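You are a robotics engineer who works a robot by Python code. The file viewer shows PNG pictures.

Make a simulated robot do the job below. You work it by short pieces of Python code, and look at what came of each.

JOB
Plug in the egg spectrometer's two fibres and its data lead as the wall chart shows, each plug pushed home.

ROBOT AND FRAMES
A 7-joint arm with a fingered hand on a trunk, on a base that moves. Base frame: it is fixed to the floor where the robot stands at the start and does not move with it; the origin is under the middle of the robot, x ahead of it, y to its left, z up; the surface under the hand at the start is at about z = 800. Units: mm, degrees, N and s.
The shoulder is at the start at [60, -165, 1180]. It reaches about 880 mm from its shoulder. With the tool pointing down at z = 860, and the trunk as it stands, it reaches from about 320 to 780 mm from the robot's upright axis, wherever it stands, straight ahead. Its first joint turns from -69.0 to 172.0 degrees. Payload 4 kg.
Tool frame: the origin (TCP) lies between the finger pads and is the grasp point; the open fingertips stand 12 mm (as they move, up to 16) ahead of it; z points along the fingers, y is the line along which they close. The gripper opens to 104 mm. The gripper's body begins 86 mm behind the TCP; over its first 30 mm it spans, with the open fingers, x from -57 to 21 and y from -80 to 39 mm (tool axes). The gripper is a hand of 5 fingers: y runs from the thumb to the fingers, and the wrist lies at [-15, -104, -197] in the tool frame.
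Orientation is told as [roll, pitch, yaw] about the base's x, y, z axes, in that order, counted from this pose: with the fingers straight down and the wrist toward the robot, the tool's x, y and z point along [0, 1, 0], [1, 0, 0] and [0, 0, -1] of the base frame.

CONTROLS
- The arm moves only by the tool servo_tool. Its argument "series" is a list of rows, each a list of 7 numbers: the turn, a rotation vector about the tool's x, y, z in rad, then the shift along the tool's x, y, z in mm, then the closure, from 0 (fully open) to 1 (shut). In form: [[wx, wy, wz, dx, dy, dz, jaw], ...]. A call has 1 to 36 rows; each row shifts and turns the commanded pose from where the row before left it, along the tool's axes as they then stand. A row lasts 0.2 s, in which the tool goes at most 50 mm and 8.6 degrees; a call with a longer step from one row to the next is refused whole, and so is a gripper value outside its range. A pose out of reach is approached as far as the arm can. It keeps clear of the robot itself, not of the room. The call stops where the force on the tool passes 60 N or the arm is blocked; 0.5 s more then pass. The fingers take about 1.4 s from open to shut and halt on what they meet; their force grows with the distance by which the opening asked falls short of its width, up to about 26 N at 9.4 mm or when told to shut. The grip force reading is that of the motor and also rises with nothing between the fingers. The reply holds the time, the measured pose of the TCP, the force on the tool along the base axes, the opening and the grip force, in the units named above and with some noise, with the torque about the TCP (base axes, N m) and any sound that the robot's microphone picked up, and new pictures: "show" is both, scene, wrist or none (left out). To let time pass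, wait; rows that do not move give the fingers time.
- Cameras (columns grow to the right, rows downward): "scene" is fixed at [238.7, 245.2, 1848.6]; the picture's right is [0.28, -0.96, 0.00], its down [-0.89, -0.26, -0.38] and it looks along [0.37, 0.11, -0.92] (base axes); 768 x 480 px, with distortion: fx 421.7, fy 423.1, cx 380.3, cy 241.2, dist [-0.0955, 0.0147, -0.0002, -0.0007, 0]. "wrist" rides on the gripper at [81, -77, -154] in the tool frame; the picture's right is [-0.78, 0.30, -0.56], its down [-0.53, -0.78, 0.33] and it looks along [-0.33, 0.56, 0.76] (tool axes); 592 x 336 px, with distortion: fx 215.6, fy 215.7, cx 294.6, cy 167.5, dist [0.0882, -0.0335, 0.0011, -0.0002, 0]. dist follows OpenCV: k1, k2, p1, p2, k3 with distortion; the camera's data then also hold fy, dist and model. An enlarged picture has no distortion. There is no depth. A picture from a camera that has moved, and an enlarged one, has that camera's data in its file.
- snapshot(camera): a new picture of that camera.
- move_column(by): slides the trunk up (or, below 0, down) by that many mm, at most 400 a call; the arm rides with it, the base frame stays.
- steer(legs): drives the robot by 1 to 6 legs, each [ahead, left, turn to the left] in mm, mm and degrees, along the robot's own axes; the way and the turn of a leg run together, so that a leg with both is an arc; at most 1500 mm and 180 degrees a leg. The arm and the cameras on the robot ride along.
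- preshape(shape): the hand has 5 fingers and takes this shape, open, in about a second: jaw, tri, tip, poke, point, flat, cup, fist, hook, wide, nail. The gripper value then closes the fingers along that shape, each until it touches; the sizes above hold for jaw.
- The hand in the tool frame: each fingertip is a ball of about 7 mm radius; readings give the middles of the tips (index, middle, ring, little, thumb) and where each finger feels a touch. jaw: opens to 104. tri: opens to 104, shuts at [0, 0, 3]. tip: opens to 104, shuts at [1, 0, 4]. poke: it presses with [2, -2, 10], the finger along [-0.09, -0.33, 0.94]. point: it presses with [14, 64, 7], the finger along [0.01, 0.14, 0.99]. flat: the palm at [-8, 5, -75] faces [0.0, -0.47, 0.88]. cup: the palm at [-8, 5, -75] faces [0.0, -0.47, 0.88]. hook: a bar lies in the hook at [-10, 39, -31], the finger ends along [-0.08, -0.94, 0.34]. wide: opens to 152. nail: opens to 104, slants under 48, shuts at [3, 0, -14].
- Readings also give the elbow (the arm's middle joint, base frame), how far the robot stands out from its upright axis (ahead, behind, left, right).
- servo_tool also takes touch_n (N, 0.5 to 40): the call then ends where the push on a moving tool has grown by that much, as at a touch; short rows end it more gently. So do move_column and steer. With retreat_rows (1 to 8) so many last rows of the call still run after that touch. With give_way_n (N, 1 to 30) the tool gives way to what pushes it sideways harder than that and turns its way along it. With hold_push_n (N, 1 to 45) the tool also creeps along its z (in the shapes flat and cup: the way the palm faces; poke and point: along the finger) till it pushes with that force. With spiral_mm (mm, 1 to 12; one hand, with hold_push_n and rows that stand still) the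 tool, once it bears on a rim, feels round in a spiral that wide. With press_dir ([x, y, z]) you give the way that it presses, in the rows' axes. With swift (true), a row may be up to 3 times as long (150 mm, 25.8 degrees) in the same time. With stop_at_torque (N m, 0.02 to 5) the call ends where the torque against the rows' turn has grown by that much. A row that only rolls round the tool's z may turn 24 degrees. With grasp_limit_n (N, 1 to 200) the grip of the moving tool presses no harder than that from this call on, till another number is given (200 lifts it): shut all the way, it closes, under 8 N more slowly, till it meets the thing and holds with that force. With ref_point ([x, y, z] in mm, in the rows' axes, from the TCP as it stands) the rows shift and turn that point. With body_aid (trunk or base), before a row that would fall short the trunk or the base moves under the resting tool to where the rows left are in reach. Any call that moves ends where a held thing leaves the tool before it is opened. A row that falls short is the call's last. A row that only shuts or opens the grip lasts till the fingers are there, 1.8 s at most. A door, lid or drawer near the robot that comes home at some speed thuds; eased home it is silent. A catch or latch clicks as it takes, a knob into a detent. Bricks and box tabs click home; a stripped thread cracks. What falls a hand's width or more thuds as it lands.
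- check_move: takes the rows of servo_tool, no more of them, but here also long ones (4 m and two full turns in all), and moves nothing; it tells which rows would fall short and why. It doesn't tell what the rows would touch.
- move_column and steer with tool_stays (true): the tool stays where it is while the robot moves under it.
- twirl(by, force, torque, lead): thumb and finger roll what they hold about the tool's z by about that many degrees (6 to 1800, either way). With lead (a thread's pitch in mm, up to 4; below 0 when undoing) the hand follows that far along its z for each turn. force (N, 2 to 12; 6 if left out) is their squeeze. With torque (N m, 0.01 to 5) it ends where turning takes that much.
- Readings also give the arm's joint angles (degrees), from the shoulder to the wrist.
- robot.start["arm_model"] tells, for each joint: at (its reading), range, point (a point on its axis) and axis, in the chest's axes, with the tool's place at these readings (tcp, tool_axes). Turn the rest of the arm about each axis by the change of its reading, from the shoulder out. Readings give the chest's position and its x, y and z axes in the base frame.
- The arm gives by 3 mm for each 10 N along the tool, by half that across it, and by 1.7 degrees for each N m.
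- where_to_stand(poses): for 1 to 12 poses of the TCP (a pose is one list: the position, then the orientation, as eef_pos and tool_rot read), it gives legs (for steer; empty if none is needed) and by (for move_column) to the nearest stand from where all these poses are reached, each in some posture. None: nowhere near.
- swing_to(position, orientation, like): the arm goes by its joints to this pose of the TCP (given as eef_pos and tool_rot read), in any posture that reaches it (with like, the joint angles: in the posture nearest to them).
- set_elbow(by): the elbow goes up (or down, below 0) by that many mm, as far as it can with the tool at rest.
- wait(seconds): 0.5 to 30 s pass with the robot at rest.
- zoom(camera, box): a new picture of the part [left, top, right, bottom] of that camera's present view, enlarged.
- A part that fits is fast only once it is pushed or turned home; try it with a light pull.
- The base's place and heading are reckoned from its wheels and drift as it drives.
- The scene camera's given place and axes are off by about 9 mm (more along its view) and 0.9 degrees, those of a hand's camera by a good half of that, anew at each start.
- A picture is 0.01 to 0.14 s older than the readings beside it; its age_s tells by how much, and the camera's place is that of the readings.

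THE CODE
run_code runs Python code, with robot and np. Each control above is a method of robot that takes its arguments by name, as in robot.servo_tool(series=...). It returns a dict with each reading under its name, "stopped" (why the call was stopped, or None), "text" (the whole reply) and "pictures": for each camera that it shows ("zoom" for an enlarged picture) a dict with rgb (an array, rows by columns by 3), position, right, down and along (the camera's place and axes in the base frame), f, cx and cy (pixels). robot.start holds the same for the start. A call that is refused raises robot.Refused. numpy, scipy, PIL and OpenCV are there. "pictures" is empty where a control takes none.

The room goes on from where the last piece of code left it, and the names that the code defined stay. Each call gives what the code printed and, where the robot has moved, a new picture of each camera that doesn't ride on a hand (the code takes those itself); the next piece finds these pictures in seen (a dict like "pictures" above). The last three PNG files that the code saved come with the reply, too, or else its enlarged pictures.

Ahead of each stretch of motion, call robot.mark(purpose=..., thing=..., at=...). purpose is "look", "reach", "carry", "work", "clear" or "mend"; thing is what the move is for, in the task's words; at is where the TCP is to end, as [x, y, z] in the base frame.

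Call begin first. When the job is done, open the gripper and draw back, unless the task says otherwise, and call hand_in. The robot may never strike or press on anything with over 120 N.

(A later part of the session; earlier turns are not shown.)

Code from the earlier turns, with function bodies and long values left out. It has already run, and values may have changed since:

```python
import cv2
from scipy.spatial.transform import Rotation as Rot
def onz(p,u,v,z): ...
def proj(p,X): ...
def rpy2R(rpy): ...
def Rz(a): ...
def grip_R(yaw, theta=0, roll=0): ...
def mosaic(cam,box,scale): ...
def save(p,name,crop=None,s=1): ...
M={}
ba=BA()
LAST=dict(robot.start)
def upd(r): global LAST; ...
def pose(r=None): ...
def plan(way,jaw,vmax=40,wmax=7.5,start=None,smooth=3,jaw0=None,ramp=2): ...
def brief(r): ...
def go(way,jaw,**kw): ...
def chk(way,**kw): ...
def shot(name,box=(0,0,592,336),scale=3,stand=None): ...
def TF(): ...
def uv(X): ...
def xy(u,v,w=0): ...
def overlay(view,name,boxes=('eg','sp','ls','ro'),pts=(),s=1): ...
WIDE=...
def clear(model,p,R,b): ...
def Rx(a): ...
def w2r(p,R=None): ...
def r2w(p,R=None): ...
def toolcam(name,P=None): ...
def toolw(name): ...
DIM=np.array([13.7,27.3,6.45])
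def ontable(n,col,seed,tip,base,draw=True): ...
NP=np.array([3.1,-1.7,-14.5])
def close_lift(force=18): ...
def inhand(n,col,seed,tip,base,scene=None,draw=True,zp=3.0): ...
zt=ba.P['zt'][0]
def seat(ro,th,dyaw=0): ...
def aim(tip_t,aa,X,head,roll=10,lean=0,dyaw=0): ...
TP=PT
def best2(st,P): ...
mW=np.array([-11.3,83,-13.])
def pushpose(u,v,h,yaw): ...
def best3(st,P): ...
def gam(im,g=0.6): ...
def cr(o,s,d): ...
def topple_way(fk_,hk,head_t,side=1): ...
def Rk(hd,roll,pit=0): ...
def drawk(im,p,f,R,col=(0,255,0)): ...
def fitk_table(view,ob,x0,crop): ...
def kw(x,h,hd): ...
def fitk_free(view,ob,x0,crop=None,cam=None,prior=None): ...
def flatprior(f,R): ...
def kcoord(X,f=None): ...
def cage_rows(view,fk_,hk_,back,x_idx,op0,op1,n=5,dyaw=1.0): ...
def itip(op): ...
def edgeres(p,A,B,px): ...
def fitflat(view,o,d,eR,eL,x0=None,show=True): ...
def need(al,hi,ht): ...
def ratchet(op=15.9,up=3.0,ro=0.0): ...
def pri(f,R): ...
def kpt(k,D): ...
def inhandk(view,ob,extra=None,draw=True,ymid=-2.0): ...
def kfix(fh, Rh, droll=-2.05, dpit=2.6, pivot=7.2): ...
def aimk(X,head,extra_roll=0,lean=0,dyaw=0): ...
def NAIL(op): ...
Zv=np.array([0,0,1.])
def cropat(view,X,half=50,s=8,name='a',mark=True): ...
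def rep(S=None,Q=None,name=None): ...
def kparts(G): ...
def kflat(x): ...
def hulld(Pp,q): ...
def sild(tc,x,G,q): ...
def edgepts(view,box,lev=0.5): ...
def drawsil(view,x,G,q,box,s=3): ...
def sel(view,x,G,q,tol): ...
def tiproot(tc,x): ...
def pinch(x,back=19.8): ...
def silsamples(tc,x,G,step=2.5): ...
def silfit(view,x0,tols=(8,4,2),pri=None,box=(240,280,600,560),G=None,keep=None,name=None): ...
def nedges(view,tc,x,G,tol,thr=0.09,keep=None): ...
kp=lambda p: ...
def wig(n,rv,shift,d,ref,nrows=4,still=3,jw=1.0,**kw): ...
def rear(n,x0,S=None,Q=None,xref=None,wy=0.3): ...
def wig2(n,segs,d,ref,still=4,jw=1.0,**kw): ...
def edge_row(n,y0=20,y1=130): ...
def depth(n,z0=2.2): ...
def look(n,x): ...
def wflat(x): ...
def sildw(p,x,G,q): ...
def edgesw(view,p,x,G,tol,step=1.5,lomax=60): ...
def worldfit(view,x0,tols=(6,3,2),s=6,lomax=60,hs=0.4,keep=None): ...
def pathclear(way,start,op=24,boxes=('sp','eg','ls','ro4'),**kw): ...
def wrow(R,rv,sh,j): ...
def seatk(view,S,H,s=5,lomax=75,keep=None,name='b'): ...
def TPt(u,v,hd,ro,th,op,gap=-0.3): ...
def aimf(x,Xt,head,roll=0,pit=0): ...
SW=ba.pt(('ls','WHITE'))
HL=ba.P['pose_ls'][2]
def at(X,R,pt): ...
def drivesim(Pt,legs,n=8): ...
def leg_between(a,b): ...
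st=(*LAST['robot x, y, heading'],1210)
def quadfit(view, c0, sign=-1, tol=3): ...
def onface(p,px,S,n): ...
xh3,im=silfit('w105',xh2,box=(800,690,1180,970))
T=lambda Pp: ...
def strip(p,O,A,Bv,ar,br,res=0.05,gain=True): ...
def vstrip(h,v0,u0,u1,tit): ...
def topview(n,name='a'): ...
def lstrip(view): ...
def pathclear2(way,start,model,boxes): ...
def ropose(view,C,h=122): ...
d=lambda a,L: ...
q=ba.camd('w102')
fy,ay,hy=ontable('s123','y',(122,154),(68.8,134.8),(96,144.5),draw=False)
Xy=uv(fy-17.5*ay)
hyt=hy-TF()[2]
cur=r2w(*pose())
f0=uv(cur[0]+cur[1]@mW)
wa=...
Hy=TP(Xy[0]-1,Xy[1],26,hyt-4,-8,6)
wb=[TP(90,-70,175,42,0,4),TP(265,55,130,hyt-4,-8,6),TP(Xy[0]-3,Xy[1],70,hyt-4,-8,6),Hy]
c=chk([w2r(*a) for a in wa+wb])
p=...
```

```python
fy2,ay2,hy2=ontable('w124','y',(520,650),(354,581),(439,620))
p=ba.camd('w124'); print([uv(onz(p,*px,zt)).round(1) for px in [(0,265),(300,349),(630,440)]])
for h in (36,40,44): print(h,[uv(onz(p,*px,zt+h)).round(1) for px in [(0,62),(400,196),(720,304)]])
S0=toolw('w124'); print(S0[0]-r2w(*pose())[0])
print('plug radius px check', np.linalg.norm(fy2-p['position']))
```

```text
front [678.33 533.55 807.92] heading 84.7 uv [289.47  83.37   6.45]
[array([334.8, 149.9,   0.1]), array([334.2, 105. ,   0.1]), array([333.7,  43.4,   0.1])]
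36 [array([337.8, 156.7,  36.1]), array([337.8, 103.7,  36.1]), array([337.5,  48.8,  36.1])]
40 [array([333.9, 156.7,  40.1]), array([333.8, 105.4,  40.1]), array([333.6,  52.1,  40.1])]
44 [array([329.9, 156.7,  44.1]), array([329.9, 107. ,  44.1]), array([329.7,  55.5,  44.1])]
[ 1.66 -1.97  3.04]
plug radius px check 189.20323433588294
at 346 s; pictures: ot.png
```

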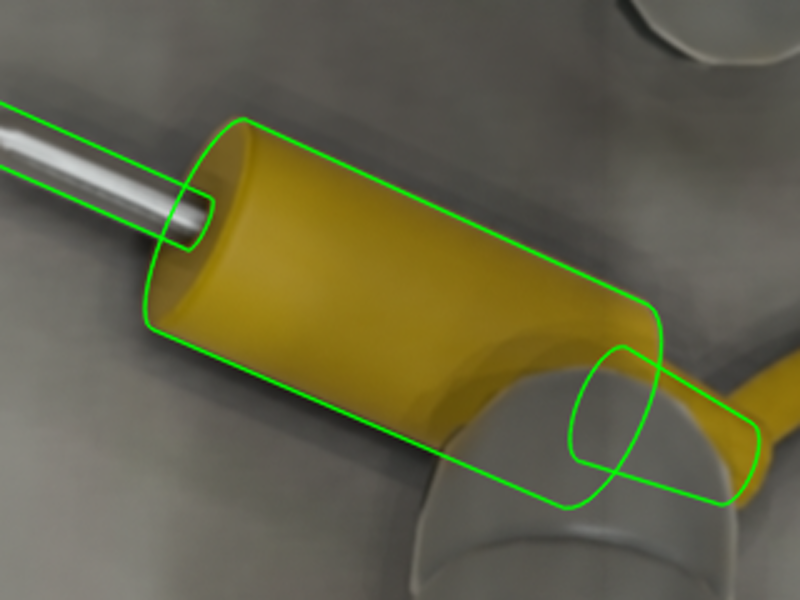

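```python
c=xy(333.8+8,0); ba.P['pose_ra']=np.array([c[0],c[1],TF()[2]])
Xy=uv(fy2-17.5*ay2); hyt=hy2-TF()[2]; lf=np.array([-np.sin(np.radians(hyt)),np.cos(np.radians(hyt))]); A_=lambda s: Xy[:2]+s*lf
W1=[TP(*A_(2),19,hyt-3,-8,6),TPt(*A_(2),hyt-3,-8,6,21,gap=1.0)]
W2=[TPt(*A_(7),hyt-2,-6,6,21,gap=0.8),TPt(*A_(12),hyt,-2,6,21,gap=0.6)]
print([clear(NAIL(21),*a,'ra') for a in W1+W2])
rows,pts=plan([w2r(*a) for a in W1],1-21/104,vmax=5,smooth=0,start=w2r(*S0)); r=upd(robot.servo_tool(series=rows,touch_n=3)); brief(r)
if not r['stopped']:
    rows,pts=plan([w2r(*a) for a in W2],1-21/104,vmax=4,wmax=2.5,start=w2r(*W1[-1])); r=upd(robot.servo_tool(series=rows,touch_n=4)); brief(r); print(r['fingertips'])
shot('w125',(230,130,400,280),6); ba.view('w125',M['w125'],stand=5); print(toolw('w125')[0]-r2w(*pose())[0], w2r(*W2[-1])[0])
```

```text
[(9.4, 0), (6.4, 0), (9.4, 0), (11.5, 0)]
stop: None | pos [676.0, 520.9, 796.7] rot [6.2, -7.9, -7.9] F [-0.4, -0.1, 0.3] T [-0.02, -0.01, -0.01] open 21.8 grip 0.1 q [54.2, 26.7, -59.5, 55.0, 25.3, -45.6, 56.0] chest [-97.5, 599.7, 1211.2]
   > touch: [[4.8, 55.6, -36.1], -, -, -, -]
   > joints allow a turn about the tool's z of: [60.0, -30.0]
stop: None | pos [665.6, 520.3, 794.0] rot [6.0, -1.8, -4.8] F [-0.1, -0.1, -0.2] T [0.03, -0.01, -0.01] open 21.9 grip 0.1 q [55.7, 26.7, -59.4, 53.4, 35.4, -48.1, 46.4] chest [-97.4, 599.7, 1211.2]
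   > joints allow a turn about the tool's z of: [50.0, -50.0]
[[3.9, 18.1, -14.4], [-9.2, -4.0, -47.3], [-24.8, -6.0, -55.1], [-36.5, -7.9, -62.1], [2.1, -18.2, -15.0]]
[ 0.26 -0.46  1.71] [666.94 520.26 795.49]
at 350 s; pictures: scene, w125.png
```

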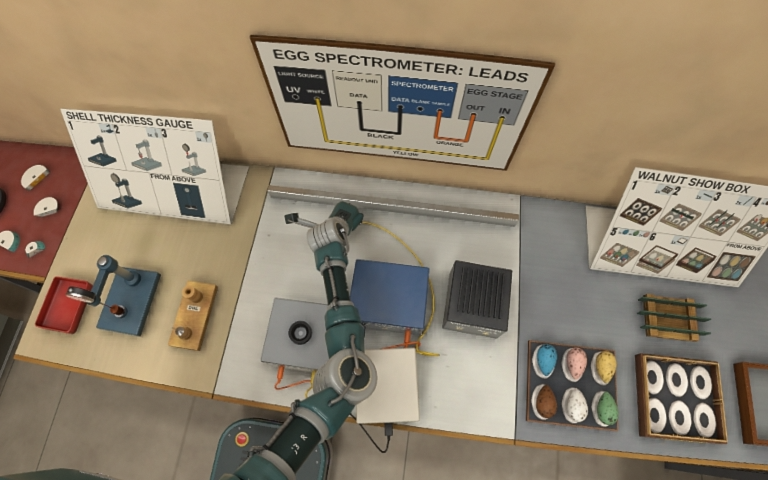

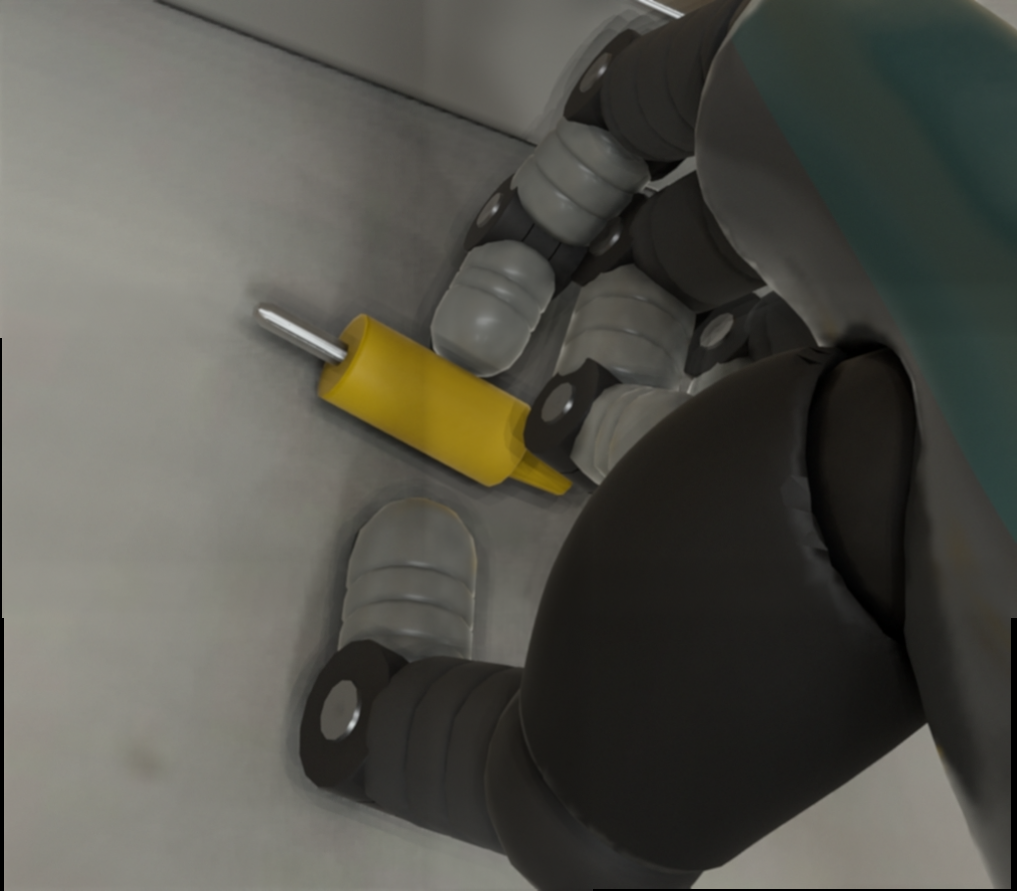

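```python
fy3,ay3,hy3=ontable('w125','y',(420,400),(256,313),(342,356))
pw,Rw=toolw('w125'); f_=Rw.T@(fy3-pw); a_=Rw.T@ay3; print(f_,a_,'at x=3:',f_+a_*(3-f_[0])/a_[0])
```

```text
front [670.1  534.16 807.92] heading 85.4 uv [281.44  85.29   6.45]
[20.59  3.12 -9.97] [ 0.99 -0.01  0.11] at x=3: [  3.     3.27 -11.84]
at 350 s; pictures: ot.png
```

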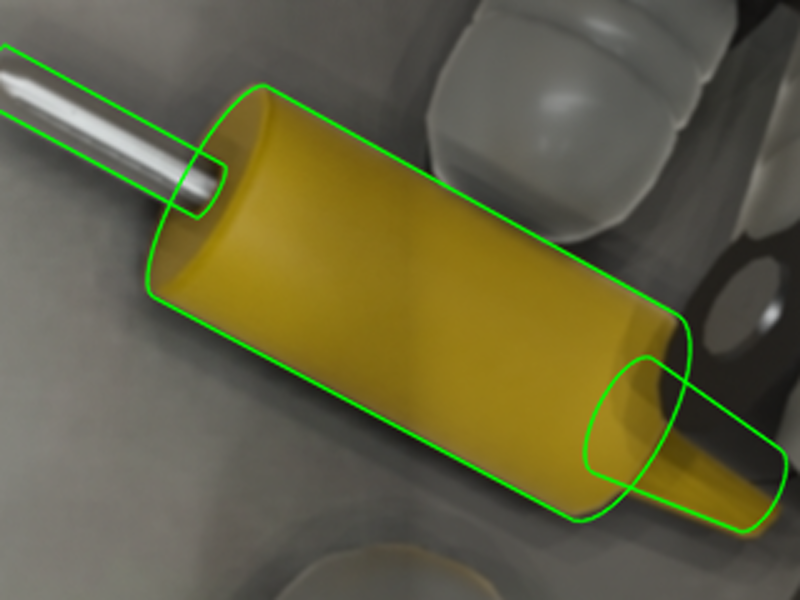

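```python
p,R=pose(); jw=1-21/104
r=upd(robot.servo_tool(series=[[0,0,0,0,0.7,0,jw]]*2+[[0,0,0,0,0,0,jw]]*3,hold_push_n=3,press_dir=[float(v) for v in R.T@(-Zv)])); brief(r)
robot.mark(purpose='carry',thing='free plug of the yellow fibre',at=[float(v) for v in pose()[0]+[0,0,20]])
ok=close_lift(18); print(ok)
shot('w126',(230,130,400,280),6); ba.view('w126',M['w126'],stand=5)
```

```text
stop: None | pos [664.3, 521.6, 792.9] rot [6.2, -1.7, -4.8] F [-1.3, -1.1, 4.8] T [-0.01, 0.09, 0.01] open 21.6 grip 0.1 q [55.9, 26.1, -59.3, 52.1, 35.6, -47.6, 45.8] chest [-98.7, 600.5, 1210.7]
   > mean force: [-0.95, -0.36, 3.44]
   > touch: [-, -, -, -, [-1.8, -21.3, -7.0]]
   > joints allow a turn about the tool's z of: [50.0, -50.0]
stop: None | pos [666.1, 521.2, 792.3] rot [6.1, -1.8, -4.7] F [-0.6, 1.2, 2.6] T [-0.01, 0.03, 0.03] open 8.3 grip 5.0 q [55.7, 26.3, -59.3, 52.4, 35.4, -47.6, 46.1] chest [-98.3, 600.5, 1210.6]
   > mean force: [-0.79, 0.01, 2.89]
   > touch: [[3.0, 5.7, -12.3], -, -, -, [1.9, -7.8, -14.3]]
   > joints allow a turn about the tool's z of: [50.0, -50.0]
[[3.6, 10.3, -13.5], [-7.6, -2.9, -55.4], [-25.1, -7.7, -63.2], [-36.9, -6.8, -68.5], [2.7, -13.4, -16.3]]
stop: None | pos [666.3, 519.7, 799.3] rot [6.1, -1.8, -4.7] F [0.5, -0.2, 0.7] T [0.03, 0.02, -0.01] open 7.4 grip 10.3 q [56.0, 26.9, -59.0, 53.9, 35.5, -48.8, 46.1] chest [-96.9, 599.6, 1210.8]
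   > touch: [[4.4, 4.9, -14.2], -, -, -, [3.0, -8.6, -14.6]]
   > joints allow a turn about the tool's z of: [60.0, -50.0]
stop: None | pos [666.0, 517.9, 810.4] rot [6.1, -1.8, -4.7] F [-0.7, 0.2, 0.2] T [0.01, 0.0, -0.03] open 5.7 grip 18.0 q [56.4, 27.7, -58.7, 55.7, 35.7, -50.3, 46.2] chest [-97.0, 599.6, 1210.8]
   > touch: [[2.8, 5.3, -13.2], -, -, -, [2.7, -8.3, -14.3]]
   > joints allow a turn about the tool's z of: [60.0, -50.0]
[[3.6, 9.1, -13.3], [-8.3, -2.8, -59.9], [-25.3, -3.7, -65.9], [-36.7, -4.6, -70.0], [1.7, -11.8, -15.6]]
True
at 355 s; pictures: scene, w126.png
```

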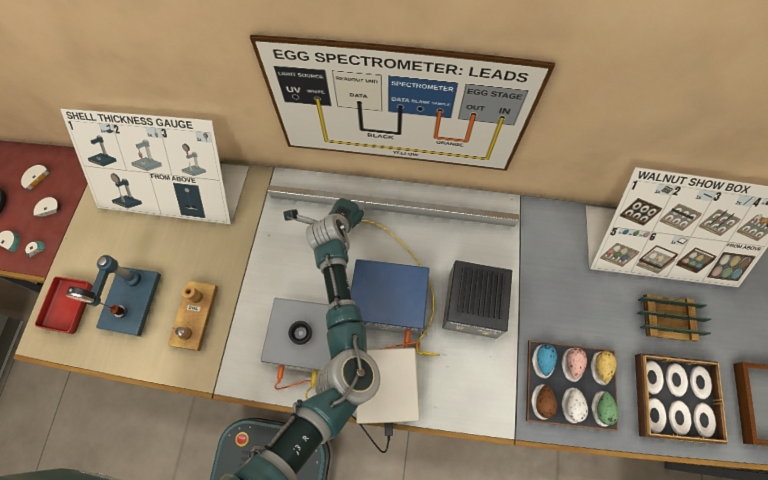

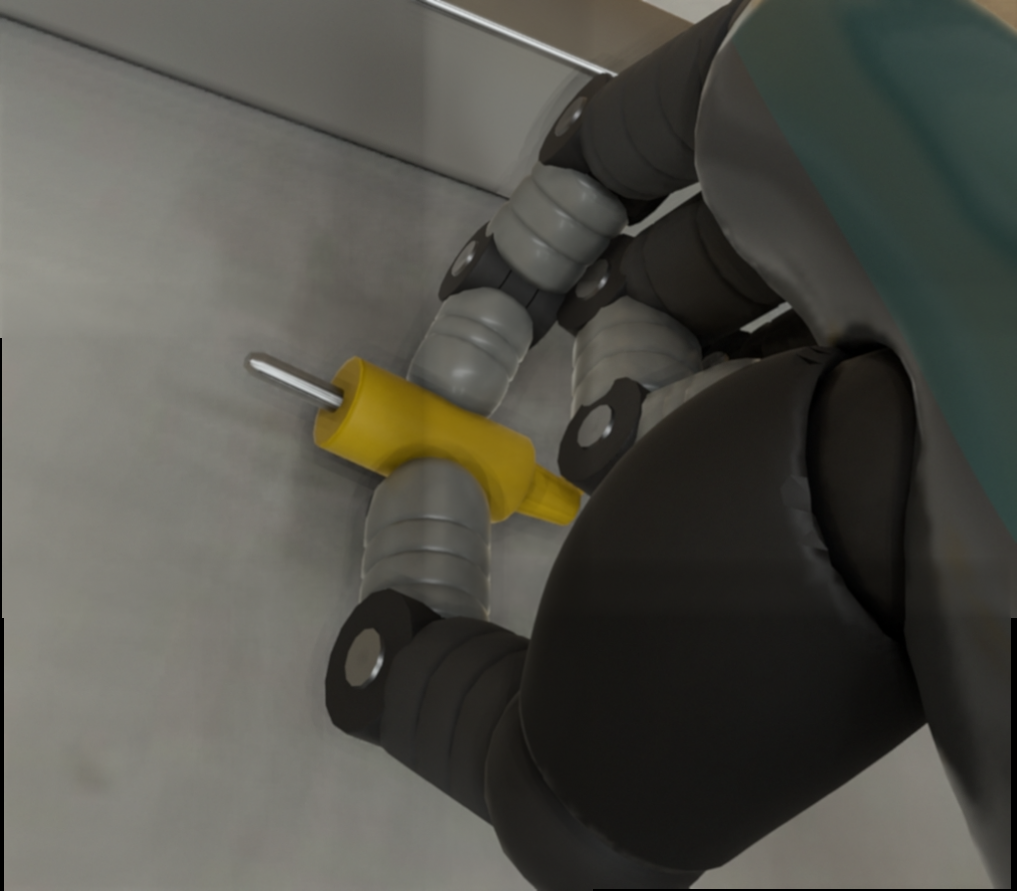

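```python
fyh,ayh=inhand('w126','y',(400,420),(247,359),(340,401),zp=1.5); tipy=fyh+ayh*DIM[0]
UL=Rz(HL)[:,0]; VL=Rz(HL)[:,1]; QL=Rz(HL)
HovW=aim(tipy,ayh,SW-42*UL+10*Zv,HL,roll=5,lean=17)
w1=[TP(270,50,115,68,0,6),TP(200,-130,150,35,0,8),TP(60,-208,150,6,3,11),TP(-50,-245,135,-4,5,15)]
w2=[TP(-60,-320,95,-4,5,21),HovW]
print(pathclear2(w1+w2,r2w(*pose()),NAIL(10),('ro9','sp','ls','ra','eg')))
c=chk([w2r(*a) for a in w1+w2+[aim(tipy,ayh,SW+13.7*UL,HL,roll=5,lean=0)]])
if 'every row is in reach' in c['text']:
    robot.mark(purpose='carry',thing='yellow fibre to the light source WHITE',at=[float(v) for v in w2r(*HovW)[0]])
    r=go([w2r(*a) for a in w1],1.0,vmax=24,wmax=4.5)
    M['s127']=mosaic('scene',[320,200,560,430],3); ba.view('s127',M['s127']); save(gam(M['s127']['rgb'],0.8),'b')
    shot('w127',(0,0,592,336),2)
```

```text
front [ 19.09  -3.38 -10.5 ] yaw,pitch(+ = nose down) [-3.32  6.58] tip [32.68 -4.17 -8.93] pinch behind front 16.4 res [ 0.34 -0.44 -0.75  0.3  -0.23 -0.77  1.6 ]
{'ro9': ((47.2, 4), array([ -28., -243.,  120.])), 'sp': ((54.8, 0), array([ 137., -167.,  135.])), 'ls': ((39.0, 0), array([  14., -224.,  129.])), 'ra': ((20.2, 0), array([274.,  65.,  12.])), 'eg': ((126.6, 7), array([274.,  65.,  12.])), 'eggs': np.float64(64.1)}
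21 rows: every row is in reach
fingertips at the last pose, as now bent (base frame): [[461.0, 74.0, 841.0], [444.0, 81.0, 886.0], [426.0, 80.0, 891.0], [414.0, 81.0, 894.0], [458.0, 94.0, 845.0]]
stop: None | pos [396.1, 161.2, 921.8] rot [14.7, 5.0, -84.4] F [-0.5, 0.5, 0.7] T [-0.01, -0.01, 0.01] open 5.9 grip 18.5 q [24.9, 93.5, -43.4, 111.6, 50.1, -76.5, 129.4] chest [-98.7, 598.2, 1209.3]
   > touch: [[3.7, 4.8, -13.1], -, -, -, [2.9, -7.1, -14.6]]
   > joints allow a turn about the tool's z of: [70.0, -360.0]
   rows 25 err [-2.18  2.84  0.23] [-0.03  0.3   0.17]
at 360 s; pictures: scene, ih.png, b.png, w127.png
```

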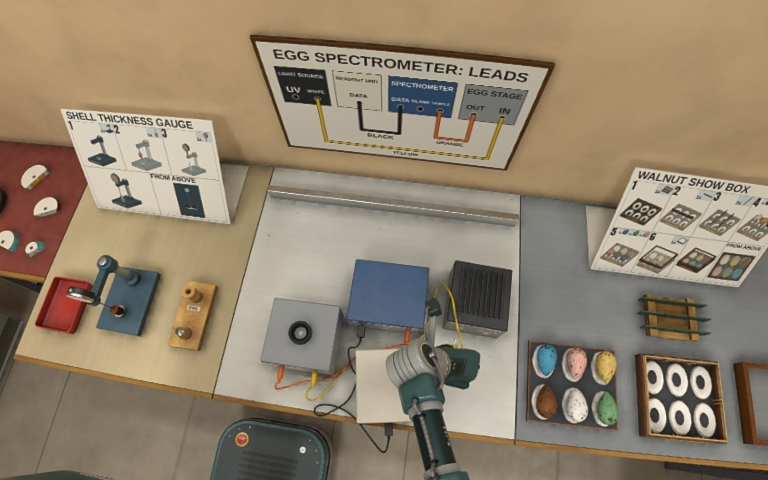

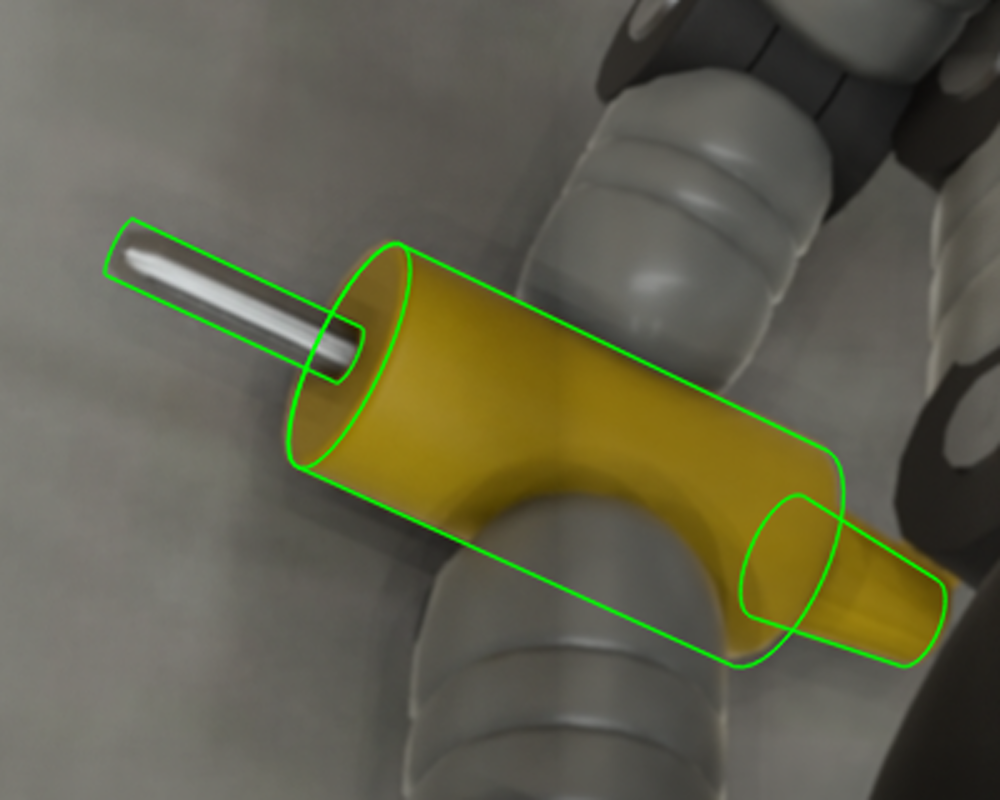

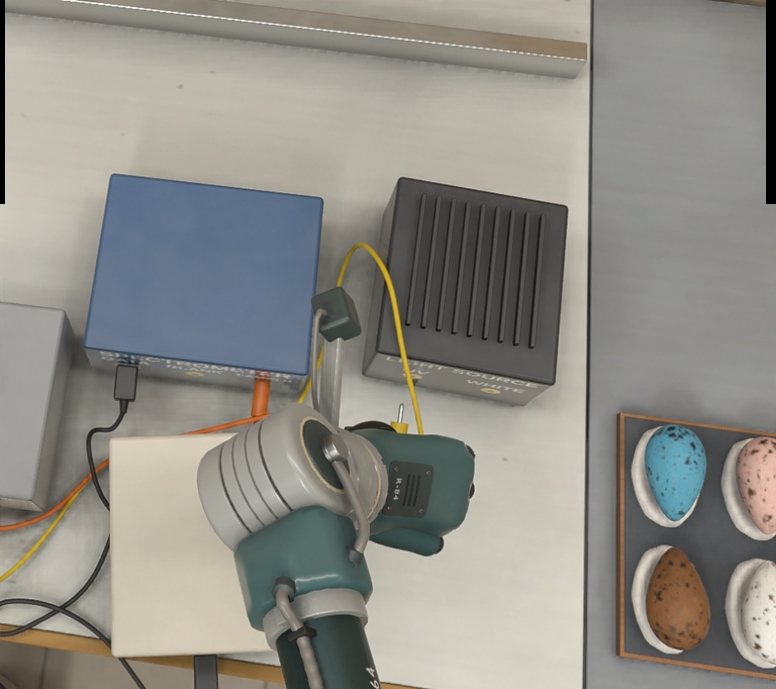

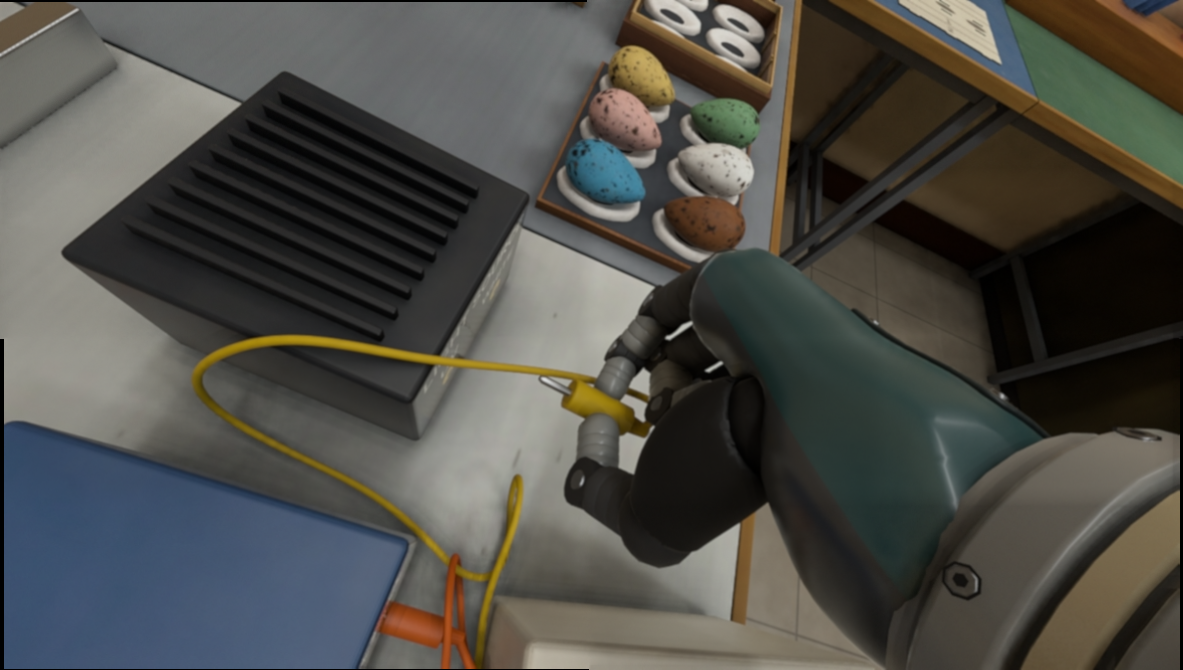

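```python
w2=[TP(-160,-232,140,-4,7,12),TP(-165,-290,85,-4,7,15),TP(-125,-325,55,-4,5,18)]
print(pathclear2(w2+[HovW],r2w(*pose()),NAIL(10),('ro9','sp','ls','table')))
for a in w2+[HovW]: print(best2(st,w2r(*a)))
c=chk([w2r(*a) for a in w2+[HovW,aim(tipy,ayh,SW+13.7*UL,HL,roll=5,lean=0)]])
if 'every row is in reach' in c['text']:
    r=go([w2r(*a) for a in w2],1.0,vmax=20,wmax=4.5)
    M['s128']=mosaic('scene',[320,230,560,450],3); ba.view('s128',M['s128']); save(gam(M['s128']['rgb'],0.8),'b')
    shot('w128',(0,0,592,336),2)
```

```text
{'ro9': ((28.4, 4), array([-151., -242.,  115.])), 'sp': ((78.3, 4), array([ -54., -242.,  120.])), 'ls': ((62.8, 4), array([ -52., -326.,   27.])), 'table': ((32.8, 0), array([ -52., -326.,   27.])), 'eggs': np.float64(64.1)}
(np.float64(18.320524713577626), array([ 20.62, 114.64, -56.13, 125.68,  53.49, -59.  , 139.67]))
(np.float64(29.752361869250905), array([ 29.46, 108.61, -72.31, 114.25,  44.55, -49.49, 139.21]))
(np.float64(37.92773102996614), array([ 56.68,  99.43, -94.37, 102.79,  40.42, -51.02, 134.07]))
(-9, None)
12 rows: every row is in reach
fingertips at the last pose, as now bent (base frame): [[463.0, 71.0, 841.0], [446.0, 78.0, 886.0], [428.0, 78.0, 891.0], [416.0, 78.0, 893.0], [461.0, 91.0, 845.0]]
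stop: None | pos [337.3, 66.1, 842.0] rot [18.2, 5.3, -84.6] F [-0.2, 0.3, -0.5] T [0.0, -0.01, -0.03] open 5.8 grip 18.5 q [22.2, 101.6, -66.0, 104.2, 40.4, -46.8, 141.9] chest [-98.7, 597.7, 1209.3]
   > touch: [[3.5, 5.4, -12.5], -, -, -, [2.7, -7.2, -14.5]]
   > joints allow a turn about the tool's z of: [100.0, -60.0]
   rows 14 err [-0.92 -1.09  0.37] [ 0.32 -0.17 -0.08]
at 364 s; pictures: scene, b.png, w128.png
```

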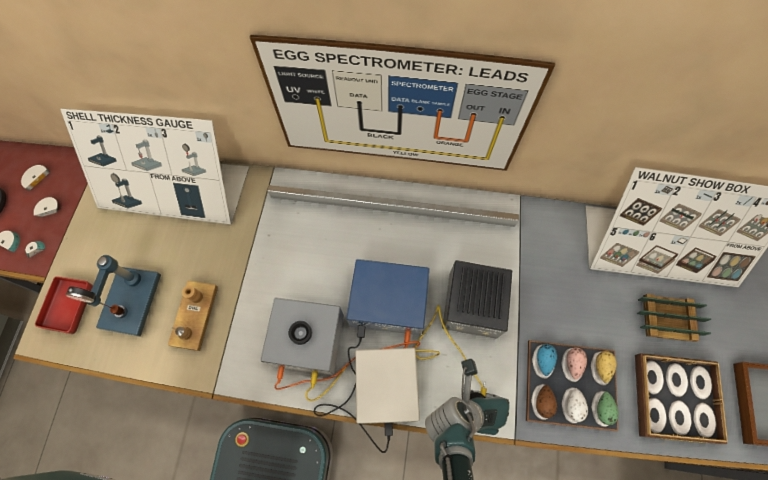

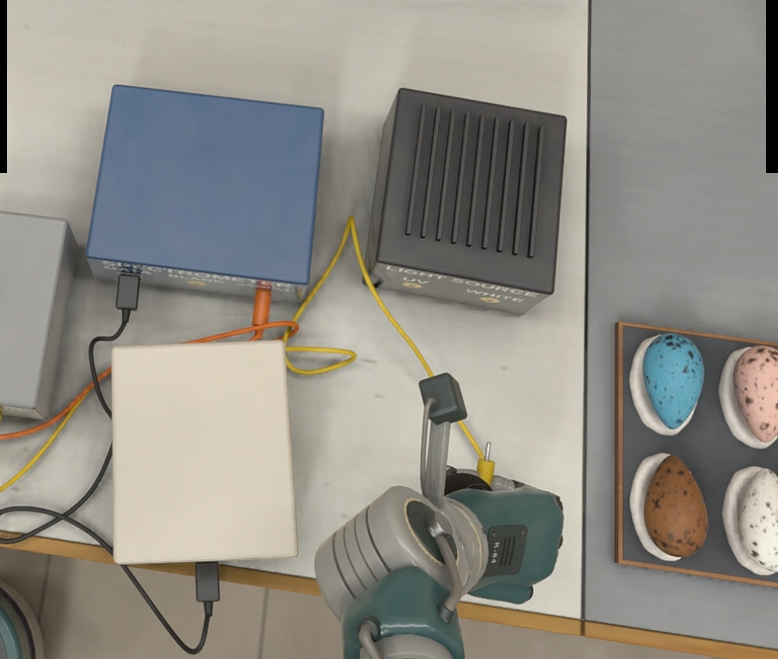

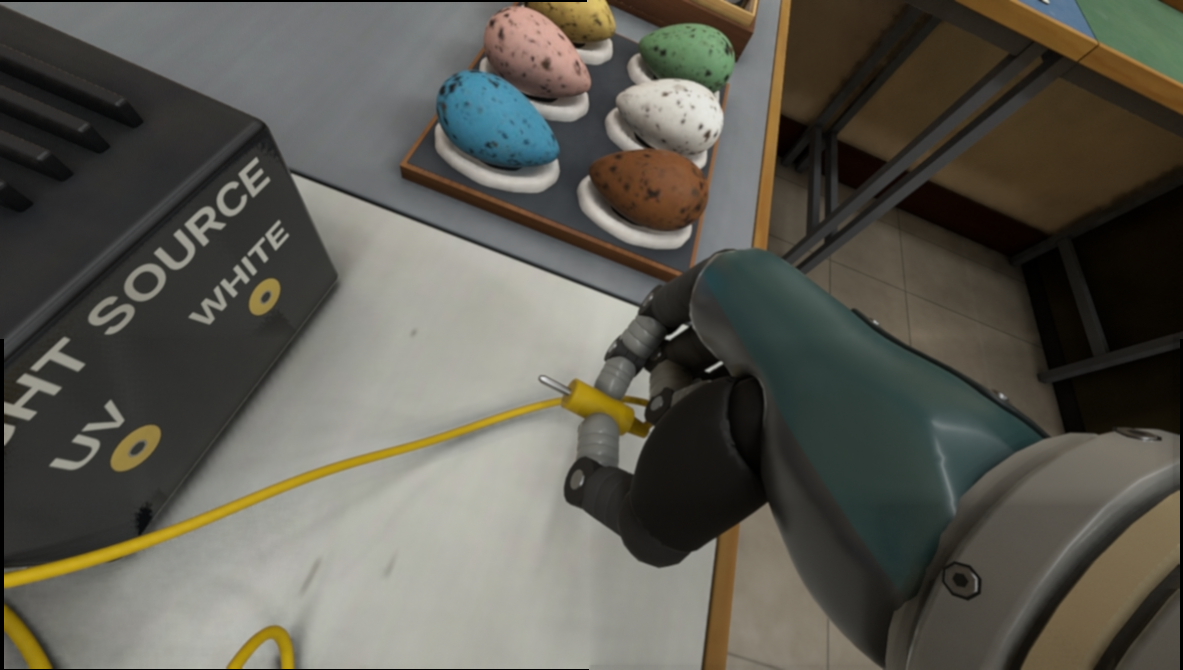

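```python
shot('w129',(20,50,340,280),6); ba.view('w129',M['w129'],stand=5); p=ba.camd('w129')
M['s129']=mosaic('scene',[430,305,520,400],6); ba.view('s129',M['s129']); q=ba.camd('s129')
def ringfit(view,c,rad=60):
    im=M[view]['rgb'].astype(float); x0,y0=int(c[0])-rad,int(c[1])-rad; sub=im[y0:y0+2*rad,x0:x0+2*rad]; yv=cv2.resize(sub[...,0]-sub[...,2],None,fx=4,fy=4,interpolation=cv2.INTER_CUBIC); m=(yv>0.5*np.percentile(yv,99)).astype(np.uint8)
    cs,hi=cv2.findContours(m,cv2.RETR_CCOMP,cv2.CHAIN_APPROX_NONE); cs=sorted(cs,key=cv2.contourArea)[::-1]; out=[]
    for cc in cs[:2]:
        if len(cc)>5: out.append((cc[:,0]+0.5)/4-0.5+[x0,y0])
    return out
def ringon(view,S,Q,rad=60):
    p=ba.camd(view); res=[]
    for cc in ringfit(view,proj(p,S),rad):
        Y=np.array([Q.T@(onface(p,c,S,Q[:,0])-S) for c in cc])[:,1:]; e=cv2.fitEllipse(Y.astype(np.float32)*100); res.append((np.array(e[0])/100,np.array(e[1])/100,e[2])); print(view,'centre',res[-1][0],'axes',res[-1][1],round(e[2]),'span',np.ptp(Y,axis=0))
    print('   cam',Q.T@(p['position']-S)); return res
ringon('w129',SW,QL,70); SU=ba.pt(('ls','UV')); ringon('w129',SU,QL,95); ringon('s129',SW,QL,22)
overlay('w129','a',boxes=('ls',),pts=[SW,SU],s=0.6); save(gam(q['rgb'],0.8),'b',s=1.5)
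f_,a_=kflat(xh3); print(proj(toolcam('w129'),tipy),proj(toolcam('w129'),fyh),proj(toolcam('w129'),fyh-10*ayh)); pw,Rw=toolw('w129'); print(proj(q,pw+Rw@tipy), pw-r2w(*pose())[0])
```

```text
w129 centre [1.65 1.05] axes [15.83 15.86] 117 span [15.88 15.89]
w129 centre [1.55 0.51] axes [5.87 5.99] 102 span [6.02 5.96]
   cam [-111.77   56.93  179.63]
w129 centre [1.45 1.03] axes [15.81 15.82] 90 span [15.83 15.86]
w129 centre [1.55 0.47] axes [5.92 6.04] 89 span [6.13 6.02]
   cam [-111.77   -7.3   179.62]
s129 centre [ 0.19 -0.77] axes [15.89 16.95] 166 span [15.8  17.29]
s129 centre [-0.13 -2.69] axes [3.86 4.67] 168 span [3.95 5.1 ]
   cam [-226.04  197.64 1007.44]
[1446.89  835.88] [1539.09  879.2 ] [1604.   909.7]
[320.18 447.77] [-1.11 -0.13 -0.82]
at 364 s; pictures: w129.png, a.png, b.png
```

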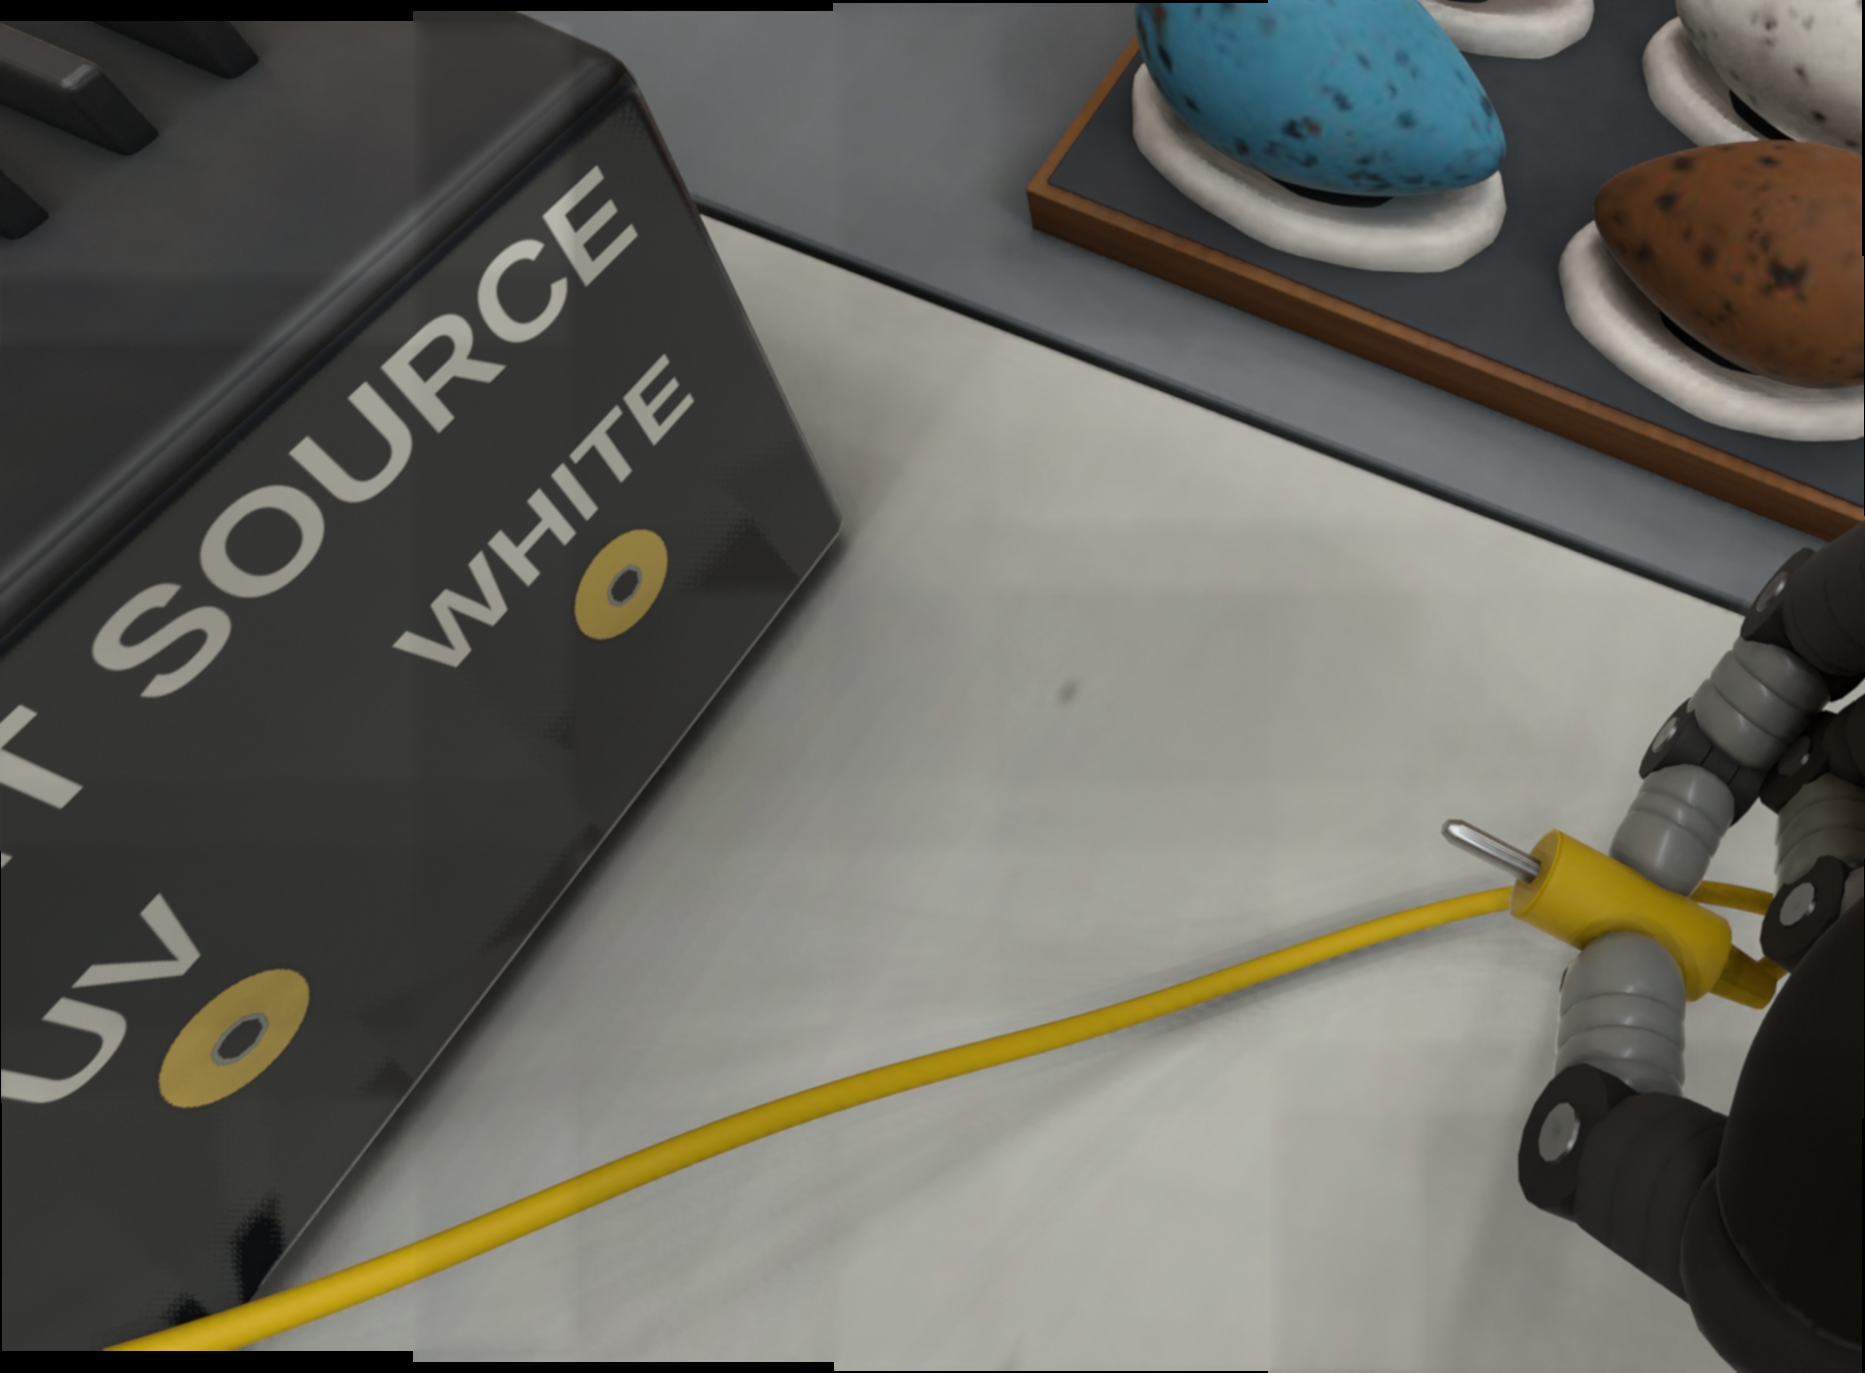

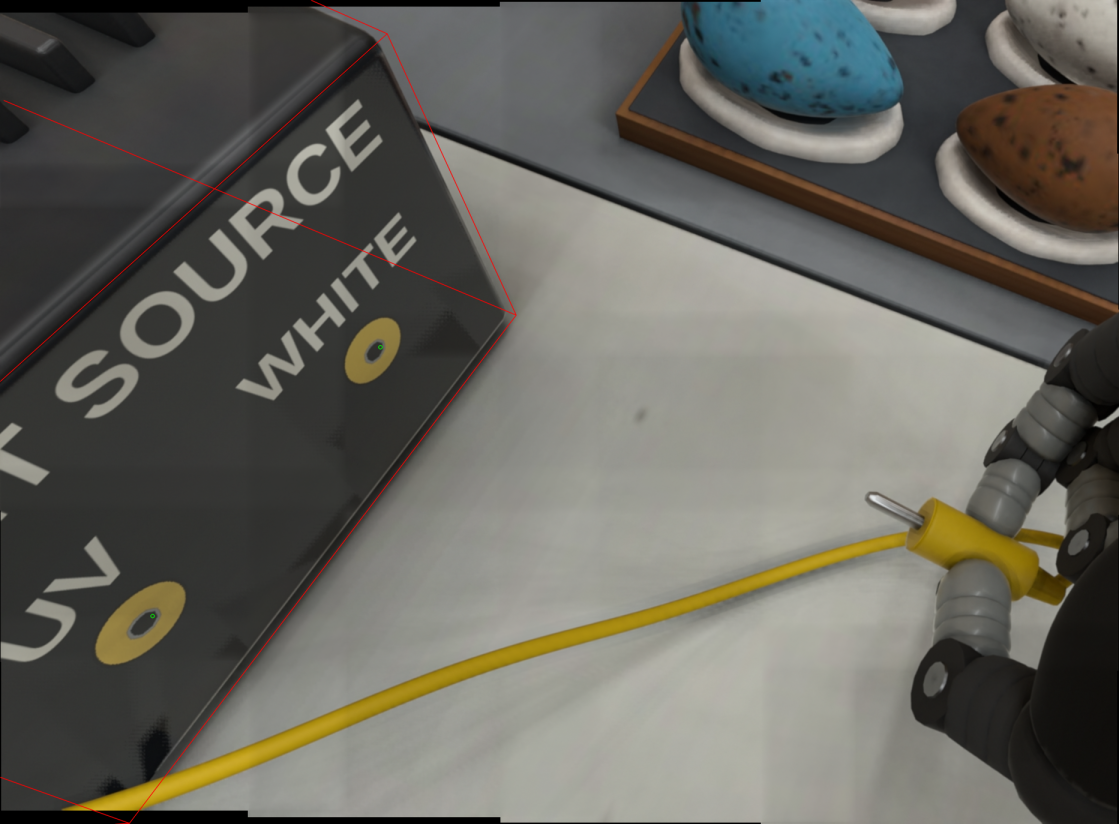

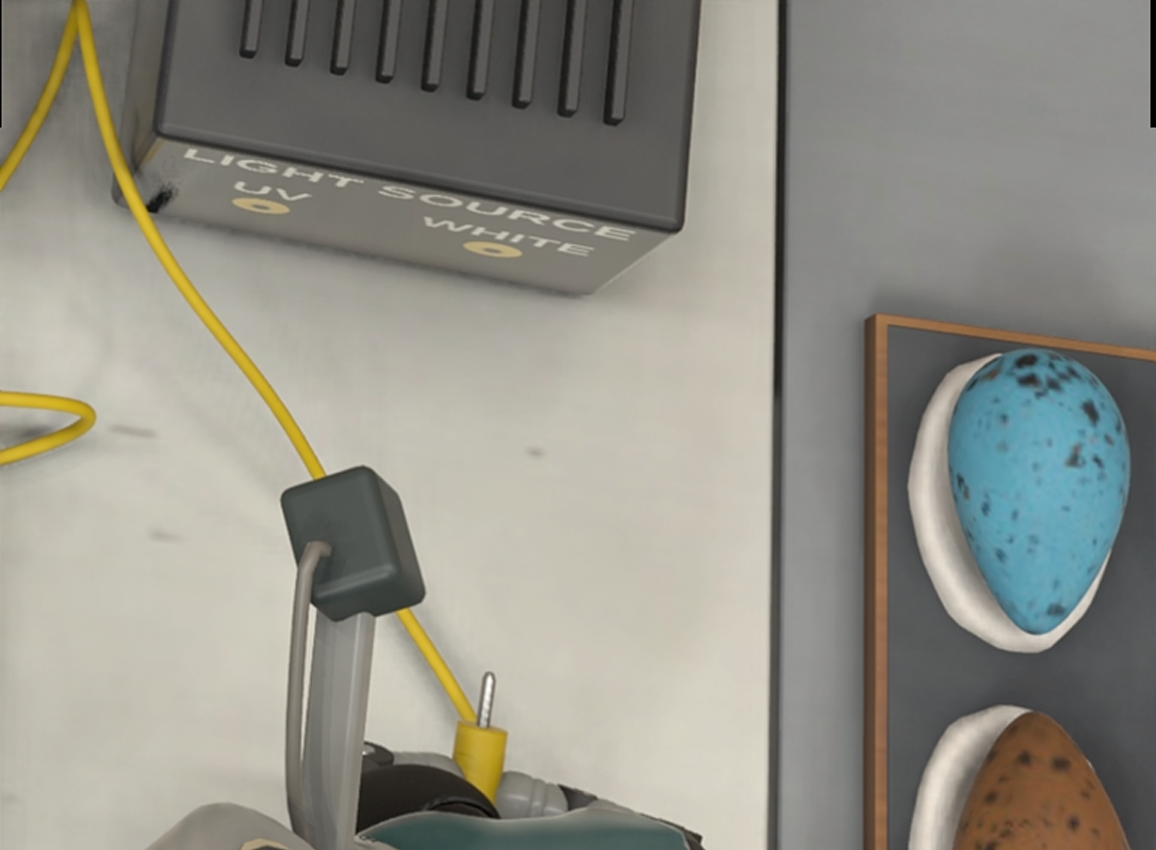

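```python
fyh,ayh=inhand('w129','y',(1600,895),(1443,825),(1538,870),zp=1.5); tipy=fyh+ayh*DIM[0]
SW2=SW+QL@np.array([0.3,1.4,0.4]); S0=toolw('w129')
wa=[aim(tipy,ayh,SW2-45*UL+5*Zv,HL,roll=5,lean=6),aim(tipy,ayh,SW2-14*UL,HL,roll=5,lean=1)]
Pseat=aim(tipy,ayh,SW2+13.7*UL,HL,roll=5,lean=1); print(clear(NAIL(8),*Pseat,'ls'),Rot.from_matrix(Pseat[1]@rpy2R([0,0,0]).T).as_euler('xyz',degrees=True))
robot.mark(purpose='carry',thing='yellow fibre to the light source WHITE',at=[float(v) for v in w2r(*wa[-1])[0]])
r=go([w2r(*a) for a in wa],1.0,vmax=16,wmax=3,start=w2r(*S0)); tipk=tipy; rep(SW2,QL)
shot('w130',(130,100,400,280),6); ba.view('w130',M['w130'],stand=5); pw,Rw=toolw('w130'); print(QL.T@(pw+Rw@tipy-SW2))
def topw(n,name='b'):
    M[n]=mosaic('scene',[430,290,520,360],6); ba.view(n,M[n]); p=ba.camd(n)
    im=gam(strip(p,SW,-VL,UL,(-20,20),(-34,8),res=0.05)[::-1].copy(),0.8)
    for k in range(-20,20):
        x=int((k+20)/0.05); cv2.line(im,(x,0),(x,14 if k%5==0 else 6),(255,0,0),1)
        if k%5==0: cv2.putText(im,str(-k),(x-10,30),0,0.5,(255,0,0),1)
    for k in range(-34,8):
        y=int((8-k)/0.05); cv2.line(im,(0,y),(14 if k%5==0 else 6,y),(255,0,0),1)
        if k%5==0: cv2.putText(im,str(k),(18,y+5),0,0.5,(255,0,0),1)
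    save(im,name)
topw('s130')
```

```text
front [19.69 -2.27 -9.86] yaw,pitch(+ = nose down) [-0.32  9.78] tip [33.19 -2.35 -7.53] pinch behind front 17.1 res [ 0.65  0.   -1.54  0.65 -0.18 -0.4   1.06]
(8.7, 4) [ 10.75   5.05 -84.69]
stop: None | pos [436.4, 82.7, 828.0] rot [11.3, 5.0, -84.5] F [0.2, -0.5, -0.2] T [0.01, -0.03, 0.03] open 5.8 grip 17.5 q [31.0, 81.2, -54.0, 85.7, 46.6, -65.7, 116.0] chest [-99.4, 597.9, 1209.2]
   > touch: [[3.5, 5.1, -12.3], -, -, -, [2.6, -6.7, -13.1]]
   > joints allow a turn about the tool's z of: [90.0, -60.0]
   rows 9 err [3.83 1.11 1.22] [-0.   -0.55 -0.11]
tip [-10.21   0.67   1.52] F [ 0.15 -0.52 -0.2 ] T [  6.87 -30.87  30.  ] tips [3.6, 9.1, -13.3] [3.0, -12.3, -16.3]
[-11.63  -0.8    0.03]
at 366 s; pictures: scene, ih.png, w130.png, b.png
```

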